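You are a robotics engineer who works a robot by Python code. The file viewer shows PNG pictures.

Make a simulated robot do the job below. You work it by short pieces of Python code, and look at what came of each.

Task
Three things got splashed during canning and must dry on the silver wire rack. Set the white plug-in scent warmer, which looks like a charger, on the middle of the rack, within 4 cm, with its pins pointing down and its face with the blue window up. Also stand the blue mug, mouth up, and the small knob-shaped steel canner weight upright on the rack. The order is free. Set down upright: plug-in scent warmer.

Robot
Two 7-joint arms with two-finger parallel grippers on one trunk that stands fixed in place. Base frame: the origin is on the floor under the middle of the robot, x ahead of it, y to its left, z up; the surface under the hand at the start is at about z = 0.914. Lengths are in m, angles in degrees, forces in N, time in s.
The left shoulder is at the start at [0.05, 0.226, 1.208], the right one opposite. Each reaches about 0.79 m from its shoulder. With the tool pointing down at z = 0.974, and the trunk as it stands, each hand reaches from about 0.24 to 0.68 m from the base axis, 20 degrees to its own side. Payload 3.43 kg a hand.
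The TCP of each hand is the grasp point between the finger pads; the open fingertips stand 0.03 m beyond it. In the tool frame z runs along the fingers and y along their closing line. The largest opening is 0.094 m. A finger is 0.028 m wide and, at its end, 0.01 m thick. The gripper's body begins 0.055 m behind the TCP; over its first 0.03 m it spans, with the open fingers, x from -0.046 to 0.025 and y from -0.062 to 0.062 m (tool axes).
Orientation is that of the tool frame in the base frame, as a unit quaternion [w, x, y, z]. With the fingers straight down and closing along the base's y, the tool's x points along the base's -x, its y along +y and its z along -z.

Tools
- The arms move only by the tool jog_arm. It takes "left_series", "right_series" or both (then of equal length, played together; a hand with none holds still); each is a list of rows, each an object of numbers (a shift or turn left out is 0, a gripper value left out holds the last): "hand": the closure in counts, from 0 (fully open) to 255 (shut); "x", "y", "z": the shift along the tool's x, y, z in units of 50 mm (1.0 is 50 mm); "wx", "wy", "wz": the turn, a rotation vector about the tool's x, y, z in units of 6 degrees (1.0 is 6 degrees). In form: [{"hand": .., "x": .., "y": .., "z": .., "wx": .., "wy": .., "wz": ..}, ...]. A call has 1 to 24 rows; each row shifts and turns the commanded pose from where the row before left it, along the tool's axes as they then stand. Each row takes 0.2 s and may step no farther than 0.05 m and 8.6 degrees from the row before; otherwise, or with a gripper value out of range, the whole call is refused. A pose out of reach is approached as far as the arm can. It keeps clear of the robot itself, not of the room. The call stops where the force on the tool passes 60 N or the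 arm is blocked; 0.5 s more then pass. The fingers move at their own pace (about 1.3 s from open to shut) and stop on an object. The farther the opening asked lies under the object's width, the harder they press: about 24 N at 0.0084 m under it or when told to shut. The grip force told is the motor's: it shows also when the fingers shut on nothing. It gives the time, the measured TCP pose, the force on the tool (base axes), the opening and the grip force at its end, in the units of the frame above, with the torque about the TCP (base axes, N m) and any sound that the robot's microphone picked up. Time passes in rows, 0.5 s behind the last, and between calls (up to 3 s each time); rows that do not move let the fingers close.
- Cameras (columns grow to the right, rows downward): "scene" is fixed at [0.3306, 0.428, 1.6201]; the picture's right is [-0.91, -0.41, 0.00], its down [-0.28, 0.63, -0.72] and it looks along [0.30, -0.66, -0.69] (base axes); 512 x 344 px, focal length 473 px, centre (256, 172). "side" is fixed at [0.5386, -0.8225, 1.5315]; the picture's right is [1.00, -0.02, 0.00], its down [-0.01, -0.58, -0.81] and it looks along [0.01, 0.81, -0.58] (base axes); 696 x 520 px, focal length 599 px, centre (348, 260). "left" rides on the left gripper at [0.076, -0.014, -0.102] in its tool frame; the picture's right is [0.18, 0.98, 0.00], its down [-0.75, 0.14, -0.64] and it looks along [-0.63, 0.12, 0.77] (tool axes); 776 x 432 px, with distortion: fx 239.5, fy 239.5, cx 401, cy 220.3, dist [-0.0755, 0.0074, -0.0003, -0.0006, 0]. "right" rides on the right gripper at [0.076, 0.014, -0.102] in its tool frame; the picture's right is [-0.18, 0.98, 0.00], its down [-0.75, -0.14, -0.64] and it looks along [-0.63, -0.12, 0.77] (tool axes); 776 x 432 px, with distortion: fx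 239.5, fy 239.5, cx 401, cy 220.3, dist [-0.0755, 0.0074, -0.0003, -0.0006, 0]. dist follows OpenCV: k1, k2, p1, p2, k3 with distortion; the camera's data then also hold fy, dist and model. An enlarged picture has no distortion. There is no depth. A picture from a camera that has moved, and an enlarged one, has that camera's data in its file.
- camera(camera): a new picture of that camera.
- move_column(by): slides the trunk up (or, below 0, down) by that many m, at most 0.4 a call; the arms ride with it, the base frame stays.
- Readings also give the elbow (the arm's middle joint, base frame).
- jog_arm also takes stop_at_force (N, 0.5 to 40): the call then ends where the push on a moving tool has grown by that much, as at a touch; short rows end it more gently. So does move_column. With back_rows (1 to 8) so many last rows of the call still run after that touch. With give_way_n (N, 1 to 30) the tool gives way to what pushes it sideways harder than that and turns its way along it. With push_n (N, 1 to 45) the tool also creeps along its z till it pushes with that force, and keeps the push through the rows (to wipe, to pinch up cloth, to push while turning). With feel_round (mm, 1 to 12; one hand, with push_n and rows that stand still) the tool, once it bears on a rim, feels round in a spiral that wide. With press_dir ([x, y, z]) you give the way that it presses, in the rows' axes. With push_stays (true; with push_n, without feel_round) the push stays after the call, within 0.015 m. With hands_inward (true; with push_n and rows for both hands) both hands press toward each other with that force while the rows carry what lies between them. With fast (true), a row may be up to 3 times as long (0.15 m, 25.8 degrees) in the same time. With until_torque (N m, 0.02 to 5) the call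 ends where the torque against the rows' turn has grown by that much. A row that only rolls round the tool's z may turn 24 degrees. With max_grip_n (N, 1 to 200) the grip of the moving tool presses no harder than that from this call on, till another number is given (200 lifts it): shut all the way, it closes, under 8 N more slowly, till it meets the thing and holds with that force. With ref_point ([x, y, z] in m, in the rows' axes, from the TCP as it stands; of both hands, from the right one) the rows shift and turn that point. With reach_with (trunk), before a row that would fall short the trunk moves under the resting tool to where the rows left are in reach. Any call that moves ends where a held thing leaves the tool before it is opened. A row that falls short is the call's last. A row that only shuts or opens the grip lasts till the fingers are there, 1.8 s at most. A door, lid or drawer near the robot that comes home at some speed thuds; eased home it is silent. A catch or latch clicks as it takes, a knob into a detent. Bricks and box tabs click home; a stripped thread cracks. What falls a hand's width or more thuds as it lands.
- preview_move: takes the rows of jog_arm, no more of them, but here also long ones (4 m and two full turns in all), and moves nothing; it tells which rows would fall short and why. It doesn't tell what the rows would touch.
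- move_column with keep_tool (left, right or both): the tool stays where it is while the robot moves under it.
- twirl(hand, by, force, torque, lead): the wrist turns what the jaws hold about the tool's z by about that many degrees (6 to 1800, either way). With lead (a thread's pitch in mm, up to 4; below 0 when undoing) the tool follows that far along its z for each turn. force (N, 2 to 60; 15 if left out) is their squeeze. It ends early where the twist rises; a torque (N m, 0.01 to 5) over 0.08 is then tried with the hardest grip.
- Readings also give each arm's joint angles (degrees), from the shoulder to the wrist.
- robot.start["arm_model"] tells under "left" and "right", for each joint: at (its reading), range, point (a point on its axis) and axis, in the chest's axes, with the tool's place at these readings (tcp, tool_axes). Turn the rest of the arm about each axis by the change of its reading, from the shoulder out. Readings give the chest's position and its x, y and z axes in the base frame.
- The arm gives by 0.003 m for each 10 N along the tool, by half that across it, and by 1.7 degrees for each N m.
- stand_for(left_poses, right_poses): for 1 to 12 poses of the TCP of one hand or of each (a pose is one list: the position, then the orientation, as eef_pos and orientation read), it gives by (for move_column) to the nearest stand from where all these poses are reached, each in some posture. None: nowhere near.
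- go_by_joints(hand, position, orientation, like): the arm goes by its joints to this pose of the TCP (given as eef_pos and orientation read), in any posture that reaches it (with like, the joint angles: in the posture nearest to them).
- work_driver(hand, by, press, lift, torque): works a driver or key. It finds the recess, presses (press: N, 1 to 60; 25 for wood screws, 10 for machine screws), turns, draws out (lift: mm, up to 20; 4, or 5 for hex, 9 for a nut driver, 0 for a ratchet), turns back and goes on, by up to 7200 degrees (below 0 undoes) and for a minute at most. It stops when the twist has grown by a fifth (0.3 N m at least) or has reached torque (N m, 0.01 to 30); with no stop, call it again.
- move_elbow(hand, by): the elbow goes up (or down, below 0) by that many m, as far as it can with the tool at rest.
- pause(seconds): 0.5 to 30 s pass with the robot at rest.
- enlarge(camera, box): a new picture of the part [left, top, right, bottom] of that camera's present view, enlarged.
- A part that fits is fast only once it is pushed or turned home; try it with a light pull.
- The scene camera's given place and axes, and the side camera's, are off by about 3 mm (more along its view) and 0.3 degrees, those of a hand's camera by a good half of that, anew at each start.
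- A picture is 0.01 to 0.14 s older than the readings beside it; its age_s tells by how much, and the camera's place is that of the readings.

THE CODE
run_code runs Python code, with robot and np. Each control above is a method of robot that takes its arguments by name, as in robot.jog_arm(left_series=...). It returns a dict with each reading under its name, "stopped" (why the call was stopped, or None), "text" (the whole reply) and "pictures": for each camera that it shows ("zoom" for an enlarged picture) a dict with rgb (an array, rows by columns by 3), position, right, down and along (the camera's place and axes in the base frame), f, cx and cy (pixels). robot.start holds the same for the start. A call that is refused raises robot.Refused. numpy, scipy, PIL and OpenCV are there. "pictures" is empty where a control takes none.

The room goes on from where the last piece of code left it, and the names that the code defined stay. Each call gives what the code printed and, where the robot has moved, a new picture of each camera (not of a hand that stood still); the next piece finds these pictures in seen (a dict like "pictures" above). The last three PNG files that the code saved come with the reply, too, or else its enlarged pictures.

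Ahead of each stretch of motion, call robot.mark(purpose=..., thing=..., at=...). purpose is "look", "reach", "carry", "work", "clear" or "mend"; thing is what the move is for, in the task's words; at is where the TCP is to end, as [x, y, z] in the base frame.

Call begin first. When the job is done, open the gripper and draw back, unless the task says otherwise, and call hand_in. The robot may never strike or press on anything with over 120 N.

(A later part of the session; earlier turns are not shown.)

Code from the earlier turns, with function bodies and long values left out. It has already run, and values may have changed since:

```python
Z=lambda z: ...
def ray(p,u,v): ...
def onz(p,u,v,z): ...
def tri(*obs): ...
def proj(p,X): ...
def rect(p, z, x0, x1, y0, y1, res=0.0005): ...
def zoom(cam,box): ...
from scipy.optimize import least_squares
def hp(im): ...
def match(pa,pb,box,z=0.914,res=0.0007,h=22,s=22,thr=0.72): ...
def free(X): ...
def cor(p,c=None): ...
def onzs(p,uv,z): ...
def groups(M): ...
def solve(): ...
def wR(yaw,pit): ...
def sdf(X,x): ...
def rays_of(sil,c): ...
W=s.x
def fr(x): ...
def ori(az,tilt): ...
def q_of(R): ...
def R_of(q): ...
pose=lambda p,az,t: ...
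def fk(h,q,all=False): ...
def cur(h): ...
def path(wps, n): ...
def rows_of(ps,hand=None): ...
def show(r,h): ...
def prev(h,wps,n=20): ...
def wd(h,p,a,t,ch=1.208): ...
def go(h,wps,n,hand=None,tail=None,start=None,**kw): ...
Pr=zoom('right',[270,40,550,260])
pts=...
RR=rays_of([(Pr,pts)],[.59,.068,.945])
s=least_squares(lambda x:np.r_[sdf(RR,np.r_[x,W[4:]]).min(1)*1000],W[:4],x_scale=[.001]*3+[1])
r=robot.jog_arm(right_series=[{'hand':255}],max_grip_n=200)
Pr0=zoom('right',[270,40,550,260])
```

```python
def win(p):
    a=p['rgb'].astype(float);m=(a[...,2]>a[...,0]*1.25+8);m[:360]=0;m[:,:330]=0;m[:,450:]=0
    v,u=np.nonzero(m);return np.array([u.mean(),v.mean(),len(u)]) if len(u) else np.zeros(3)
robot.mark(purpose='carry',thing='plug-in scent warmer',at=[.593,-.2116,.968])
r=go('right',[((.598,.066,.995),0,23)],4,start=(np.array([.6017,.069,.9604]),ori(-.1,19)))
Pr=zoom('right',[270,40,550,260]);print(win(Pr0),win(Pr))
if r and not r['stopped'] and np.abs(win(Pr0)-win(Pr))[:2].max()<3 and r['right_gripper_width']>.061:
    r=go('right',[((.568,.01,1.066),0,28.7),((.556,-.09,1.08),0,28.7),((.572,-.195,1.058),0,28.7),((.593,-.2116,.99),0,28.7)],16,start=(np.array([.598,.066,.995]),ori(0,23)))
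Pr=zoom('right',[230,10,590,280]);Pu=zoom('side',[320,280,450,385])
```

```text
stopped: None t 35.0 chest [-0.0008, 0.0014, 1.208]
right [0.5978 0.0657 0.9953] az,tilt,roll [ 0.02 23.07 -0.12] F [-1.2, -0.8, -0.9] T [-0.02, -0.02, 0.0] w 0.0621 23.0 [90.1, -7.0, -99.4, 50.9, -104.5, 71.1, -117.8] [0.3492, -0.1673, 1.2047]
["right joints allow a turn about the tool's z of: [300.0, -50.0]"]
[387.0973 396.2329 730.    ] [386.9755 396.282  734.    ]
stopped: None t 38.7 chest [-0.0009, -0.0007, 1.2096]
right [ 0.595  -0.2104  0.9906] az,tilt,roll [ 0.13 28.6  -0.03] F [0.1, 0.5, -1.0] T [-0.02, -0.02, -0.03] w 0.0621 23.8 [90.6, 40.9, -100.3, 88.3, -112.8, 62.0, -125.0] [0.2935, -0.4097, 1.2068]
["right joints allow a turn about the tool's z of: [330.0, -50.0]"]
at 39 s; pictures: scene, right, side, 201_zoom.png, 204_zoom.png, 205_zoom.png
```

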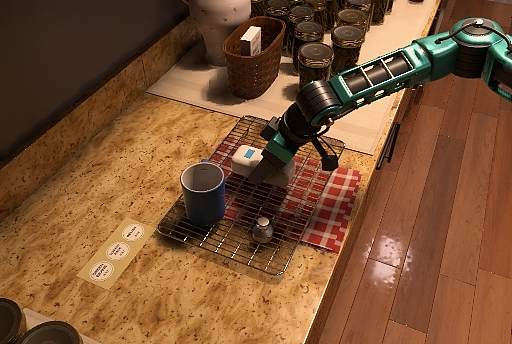

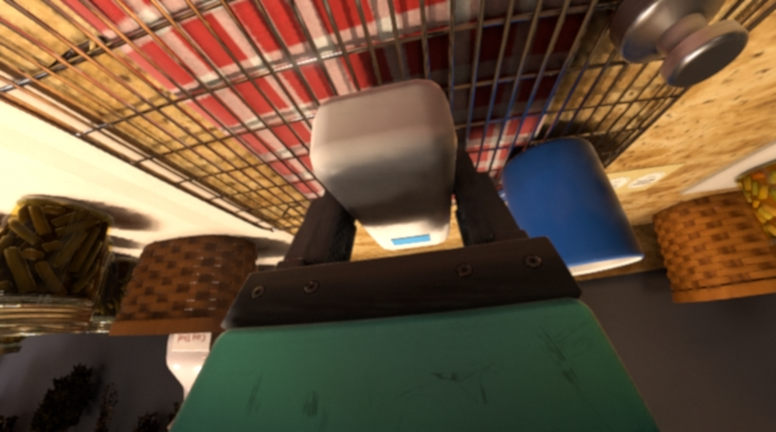

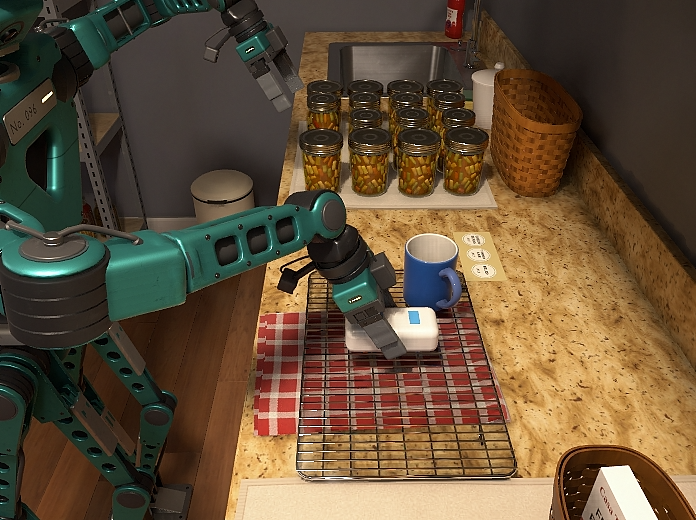

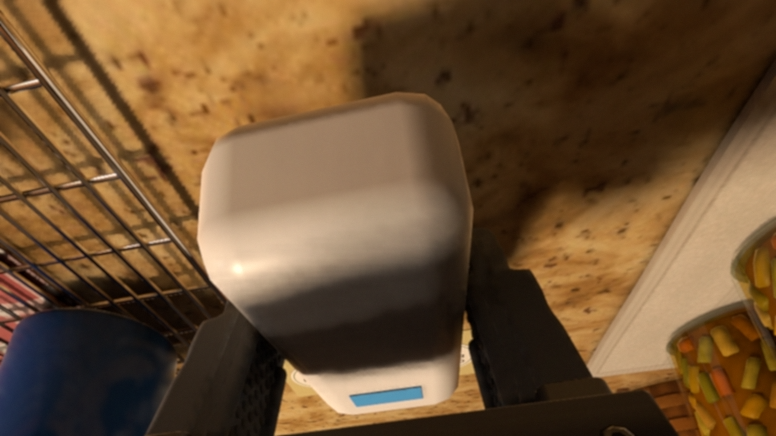

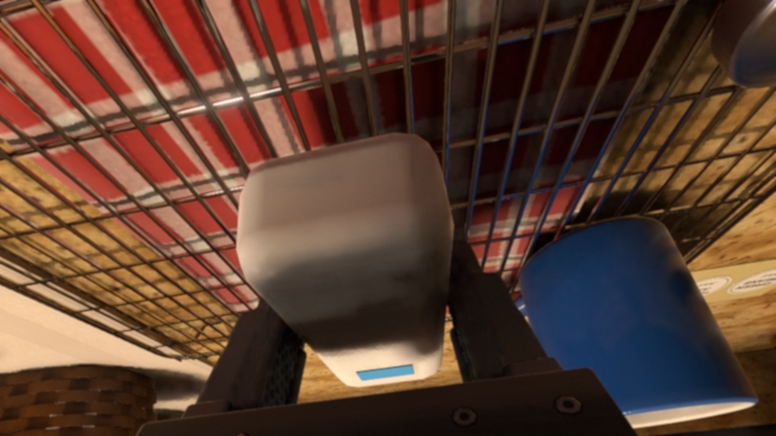

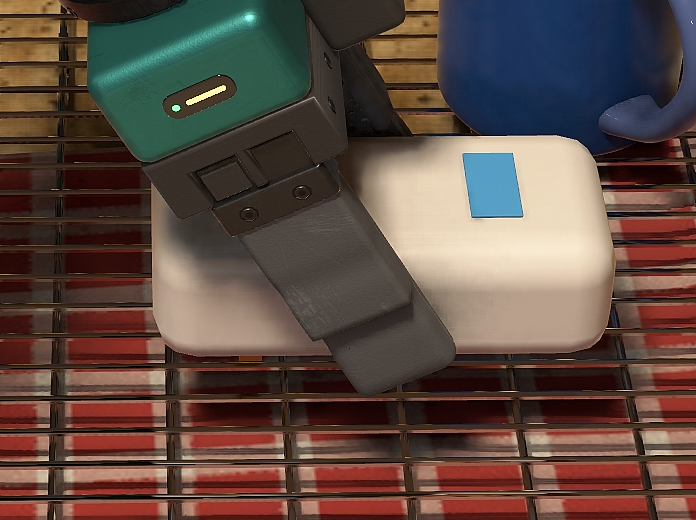

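```python
Ps=zoom('scene',[218,130,308,200])
pts=[(388,133),(422,137),(440,160),(454,225),(448,295),(440,367),(425,381),(355,388),(335,376),(280,320),(247,282),(237,245),(241,195),(255,168),(320,148)]
RR=rays_of([(Pr,pts)],[.59,-.21,.975])
s=least_squares(lambda x:np.r_[sdf(RR,np.r_[x,W[5:]]).min(1)*1000],[.6,-.21,.975,0,0],x_scale=[.001]*3+[1,1]);print('hand cam body',s.x,s.fun.std())
print('wires hand',[onz(cor(Pr),u,v,.931) for u,v in ((262,30),(311,30),(359,30),(405,30),(451,30),(412,120),(374,120))])
print('support hand',onz(cor(Pr),385,68,.9285))
pts=[(420,136),(550,135),(590,150),(612,240),(614,290),(605,335),(570,352),(480,353),(300,355),(200,355),(163,340),(153,290),(152,220)]
RR2=rays_of([(Pu,pts)],[.59,-.21,.975])
s2=least_squares(lambda x:sdf(RR2,np.r_[x[:2],s.x[2],0,x[2],W[5:]]).min(1)*1000,[.6,-.21,0],x_scale=[.001]*2+[1]);print('side body',s2.x,s2.fun.std())
print('pin',onz(cor(Pu),250,361,s.x[2]-.0367),'wires',[onz(cor(Pu),250,v,.931) for v in (365,396,429)])
```

```text
hand cam body [ 0.6035 -0.2109  0.9767 -0.293   0.2529] 0.2507492547471524
wires hand [array([ 0.5297, -0.224 ,  0.931 ]), array([ 0.5323, -0.2114,  0.931 ]), array([ 0.535 , -0.1988,  0.931 ]), array([ 0.5376, -0.1864,  0.931 ]), array([ 0.5402, -0.1739,  0.931 ]), array([ 0.5636, -0.1859,  0.931 ]), array([ 0.5607, -0.1987,  0.931 ])]
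support hand [ 0.5472 -0.1929  0.9285]
side body [ 0.6028 -0.2116  0.2253] 0.32940086447672445
pin [ 0.5675 -0.2192  0.94  ] wires [array([ 0.568 , -0.2117,  0.931 ]), array([ 0.5675, -0.2239,  0.931 ]), array([ 0.567 , -0.2366,  0.931 ])]
at 39 s; pictures: 207_zoom.png
```

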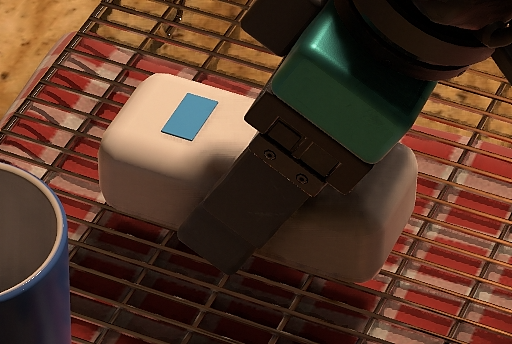

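```python
r=go('right',[((.591,-.2116,.982),0,28.8),((.591,-.2116,.9657),0,28.9)],8,start=(np.array([.593,-.2116,.99]),ori(0,28.7)),stop_at_force=3)
Pr=zoom('right',[230,10,590,280]);Pu=zoom('side',[320,280,450,385]);Ps=zoom('scene',[218,135,308,205])
```

```text
stopped: stopped in row 5 (right hand): the force on the tool changed by as much as was asked; the commanded pose now lies on the row's line, as far along as the tool got t 40.1 chest [-0.001, -0.0006, 1.2096]
right [ 0.5921 -0.2109  0.9824] az,tilt,roll [ 0.13 28.6  -0.03] F [0.0, 0.1, 1.4] T [-0.02, 0.03, 0.01] w 0.0621 23.6 [89.8, 41.2, -100.5, 88.7, -113.6, 61.4, -124.3] [0.2922, -0.4097, 1.2042]
["right joints allow a turn about the tool's z of: [330.0, -50.0]", "stopped in row 5 (right hand): the force on the tool changed by as much as was asked; the commanded pose now lies on the row's line, as far along as the tool got"]
at 40 s; pictures: scene, right, side, 210_zoom.png, 211_zoom.png, 212_zoom.png
```

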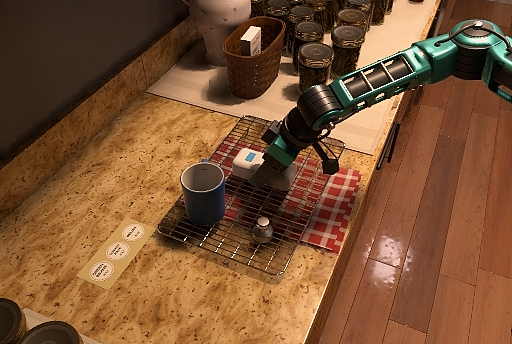

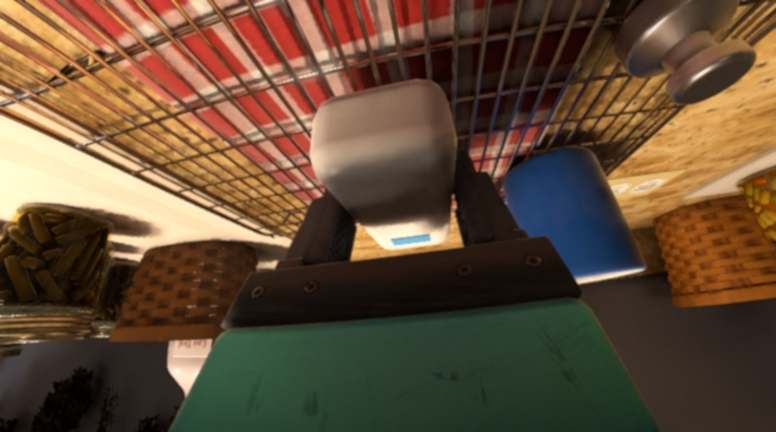

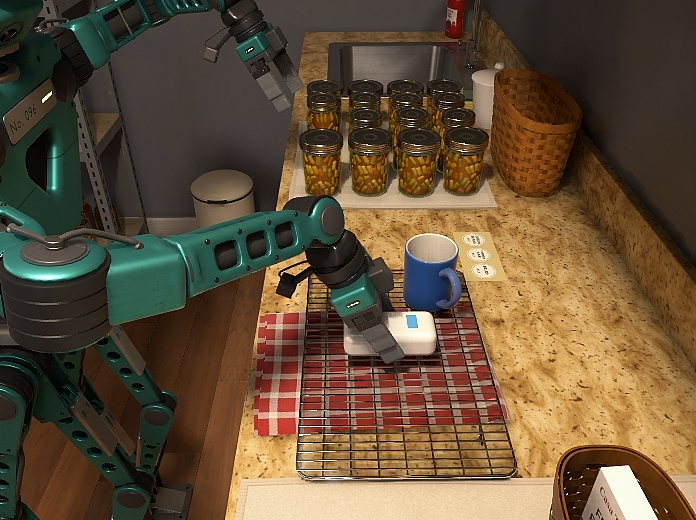

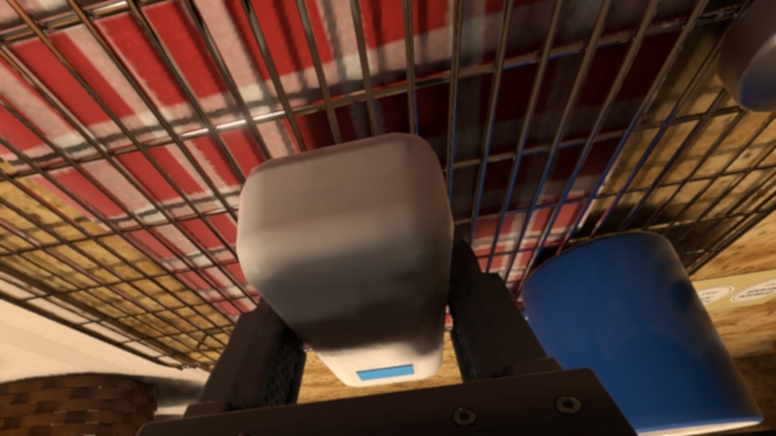

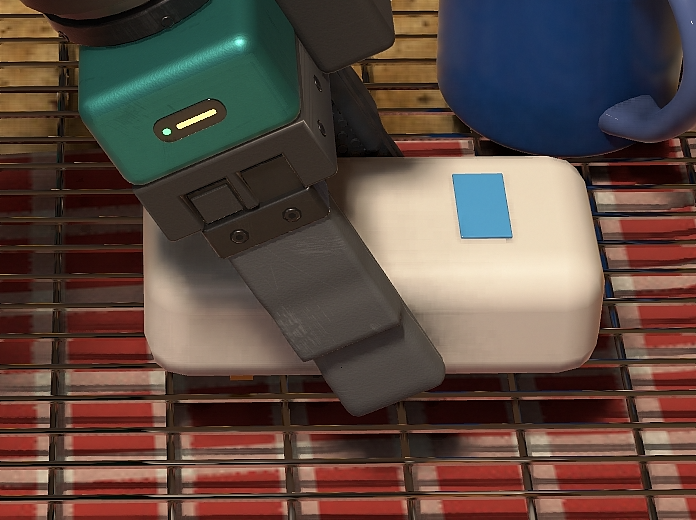

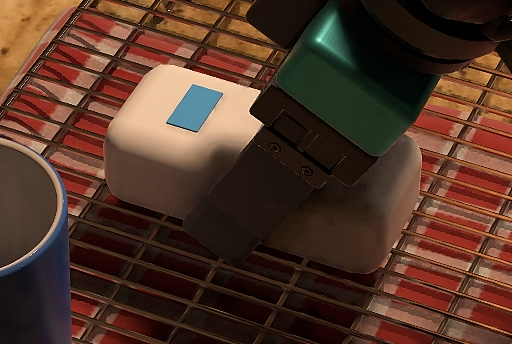

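```python
robot.mark(purpose='carry',thing='plug-in scent warmer',at=[.5993,-.2116,.9775])
r=go('right',[((.5952,-.2116,.9799),0,23.9),((.5993,-.2116,.9774),0,19)],6,start=(np.array([.591,-.2116,.9818]),ori(0,28.8)),stop_at_force=4)
Pr=zoom('right',[230,10,590,280]);Pu=zoom('side',[320,280,450,385]);Ps=zoom('scene',[218,135,308,205])
```

```text
stopped: None t 41.8 chest [-0.0007, -0.0006, 1.2096]
right [ 0.6013 -0.2105  0.978 ] az,tilt,roll [ 0.14 19.11 -0.14] F [-0.5, 0.0, -1.2] T [0.01, 0.01, -0.02] w 0.0621 23.6 [89.6, 35.8, -99.0, 77.4, -102.0, 67.0, -134.8] [0.3088, -0.388, 1.203]
["right joints allow a turn about the tool's z of: [310.0, -30.0]"]
at 42 s; pictures: scene, right, side, 216_zoom.png, 217_zoom.png, 218_zoom.png
```

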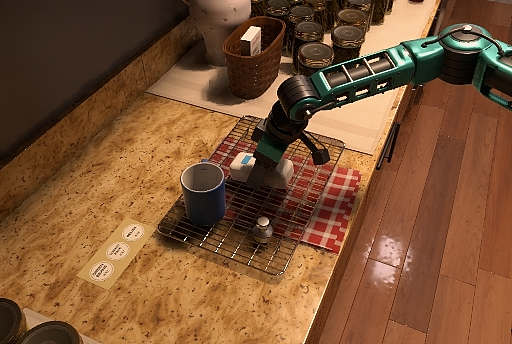

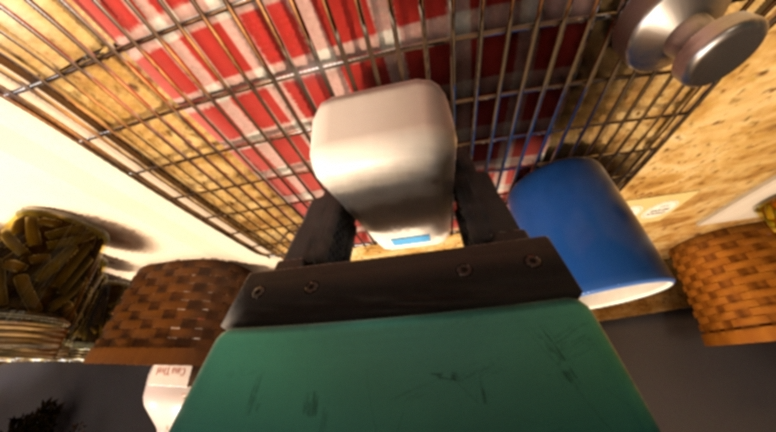

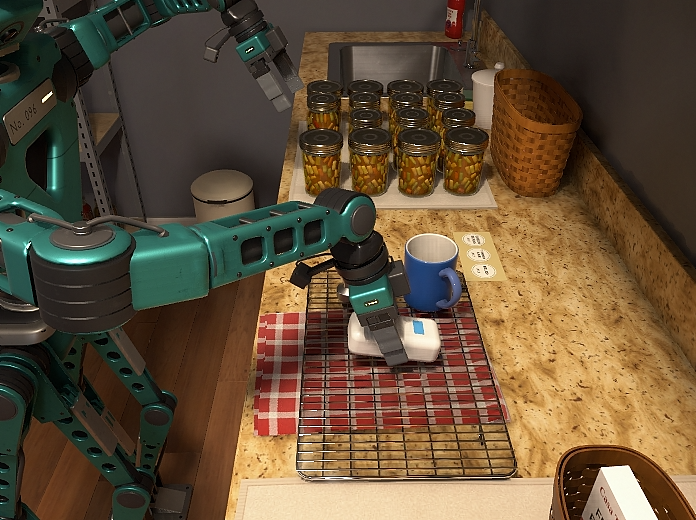

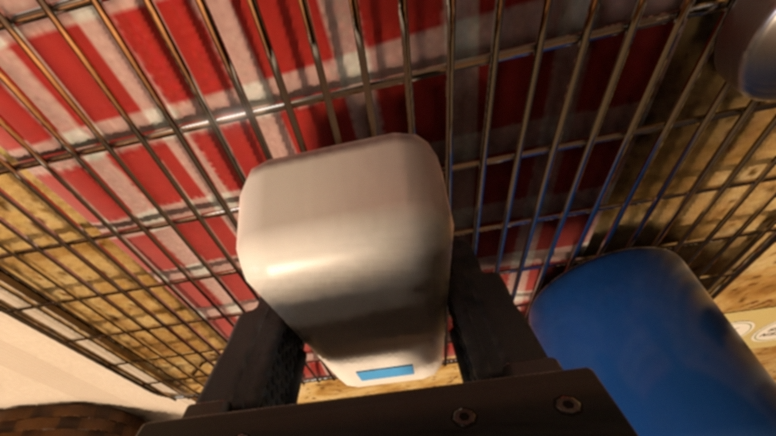

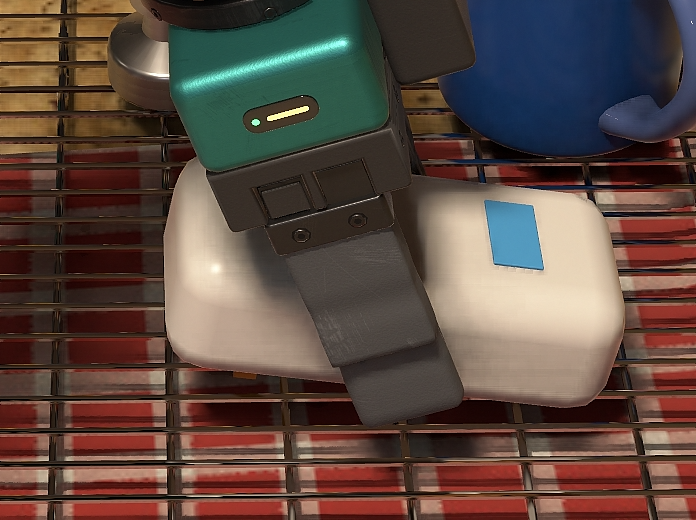

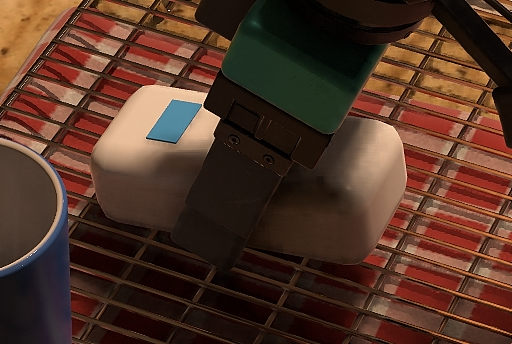

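```python
r=go('right',[((.5993,-.2116,.9761),0,19)],1,start=(np.array([.5993,-.2116,.9774]),ori(0,19)),stop_at_force=3)
robot.mark(purpose='clear',thing='plug-in scent warmer',at=[.48,-.25,1.15])
r=robot.jog_arm(right_series=[{'hand':25}]);show(r,'right')
r=go('right',[((.582,-.2116,1.035),0,19),((.48,-.25,1.15),0,15)],11,hand=0,start=(np.array([.5993,-.2116,.9765]),ori(0,19)))
Pr=zoom('right',[270,20,600,260]);Pu=zoom('side',[310,225,490,380]);Ps=zoom('scene',[170,130,320,250])
```

```text
stopped: None t 42.3 chest [-0.001, -0.0006, 1.2097]
right [ 0.6012 -0.2104  0.978 ] az,tilt,roll [ 0.26 19.23 -0.16] F [0.8, 0.2, 1.4] T [0.04, 0.07, 0.02] w 0.0621 23.7 [89.6, 35.8, -99.0, 77.4, -102.0, 67.0, -134.9] [0.3088, -0.388, 1.203]
["right joints allow a turn about the tool's z of: [310.0, -30.0]"]
stopped: None t 43.1 chest [-0.0009, -0.0006, 1.2096]
right [ 0.6009 -0.2116  0.978 ] az,tilt,roll [ 0.26 19.11 -0.16] F [-0.2, -0.5, 0.2] T [0.0, -0.03, 0.05] w 0.085 0.0 [89.5, 35.8, -99.1, 77.4, -102.1, 66.9, -134.8] [0.3103, -0.3843, 1.2016]
["right joints allow a turn about the tool's z of: [310.0, -30.0]"]
stopped: None t 45.7 chest [-0.0009, -0.0007, 1.2094]
right [ 0.4809 -0.2505  1.1495] az,tilt,roll [ 0.13 15.17 -0.13] F [-0.4, 0.9, 0.4] T [0.0, -0.01, -0.01] w 0.0939 0.1 [109.3, 54.2, -91.5, 103.6, -87.3, 91.2, -130.8] [0.2357, -0.462, 1.2718]
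["right joints allow a turn about the tool's z of: [300.0, -40.0]"]
at 46 s; pictures: scene, right, side, 225_zoom.png, 226_zoom.png, 227_zoom.png
```

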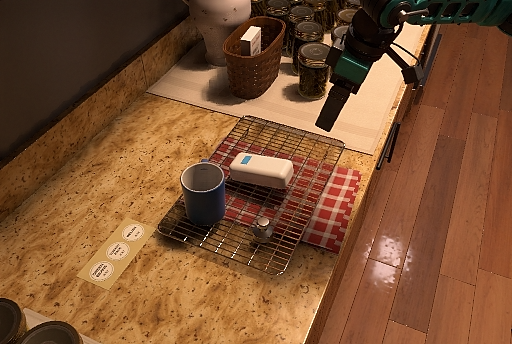

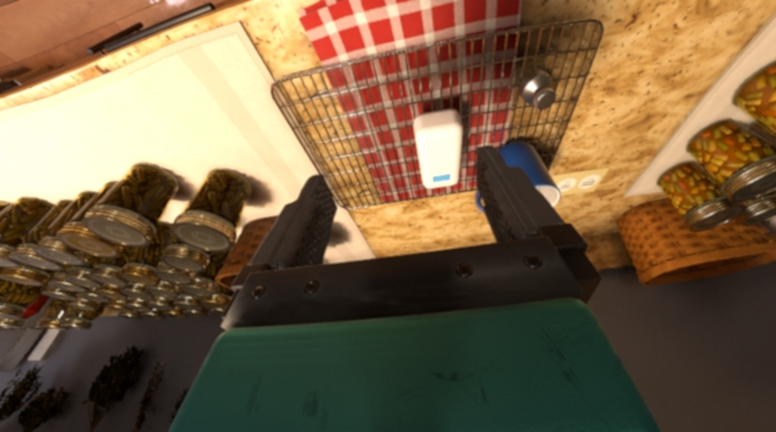

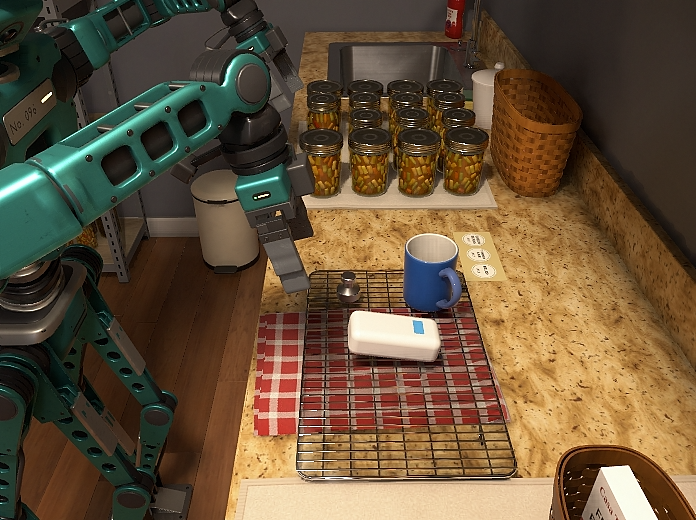

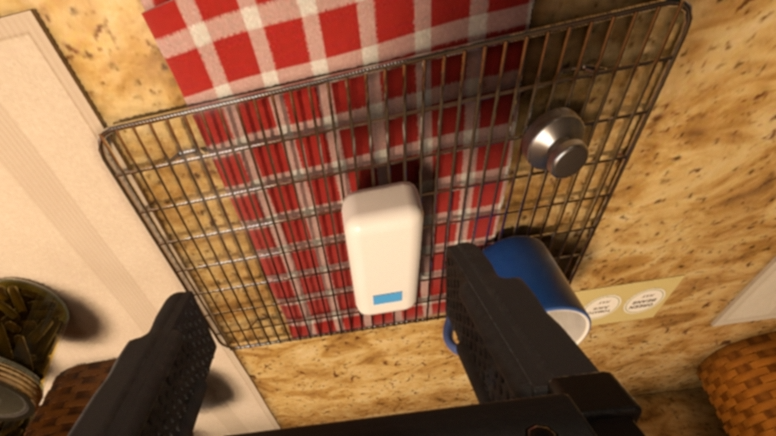

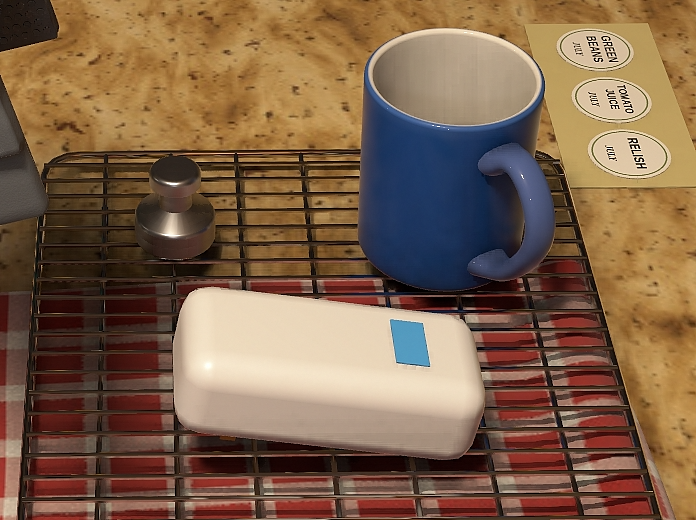

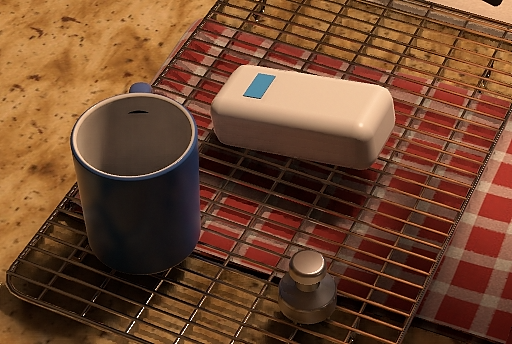

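```python
sil=[(Pu,[(205,287),(320,300),(445,314),(472,332),(485,400),(478,440),(452,459),(330,447),(200,433),(177,417),(173,360),(182,305)]),(Ps,[(245,65),(310,74),(378,85),(394,102),(392,135),(366,169),(290,156),(222,141),(211,108)]),(Pr,[(355,191),(405,182),(423,210),(417,295),(408,308),(365,314),(349,260),(341,210)])]
RR=rays_of(sil,[.605,-.21,.963])
s=least_squares(lambda x:sdf(RR,np.r_[x,W[5:]]).min(1)*1000,[.605,-.21,.963,0,9],x_scale=[.001]*3+[1,1]);print(s.x,s.fun.std(),np.linalg.norm(s.x[:2]-[.6095,-.2116]))
```

```text
[ 0.6064 -0.2103  0.963  -0.2345  9.4988] 0.7289568445077124 0.0033480782888760494
at 46 s; pictures: none, as the robot has not moved
```

Request:
hand_in()

```text
Handed in.
```

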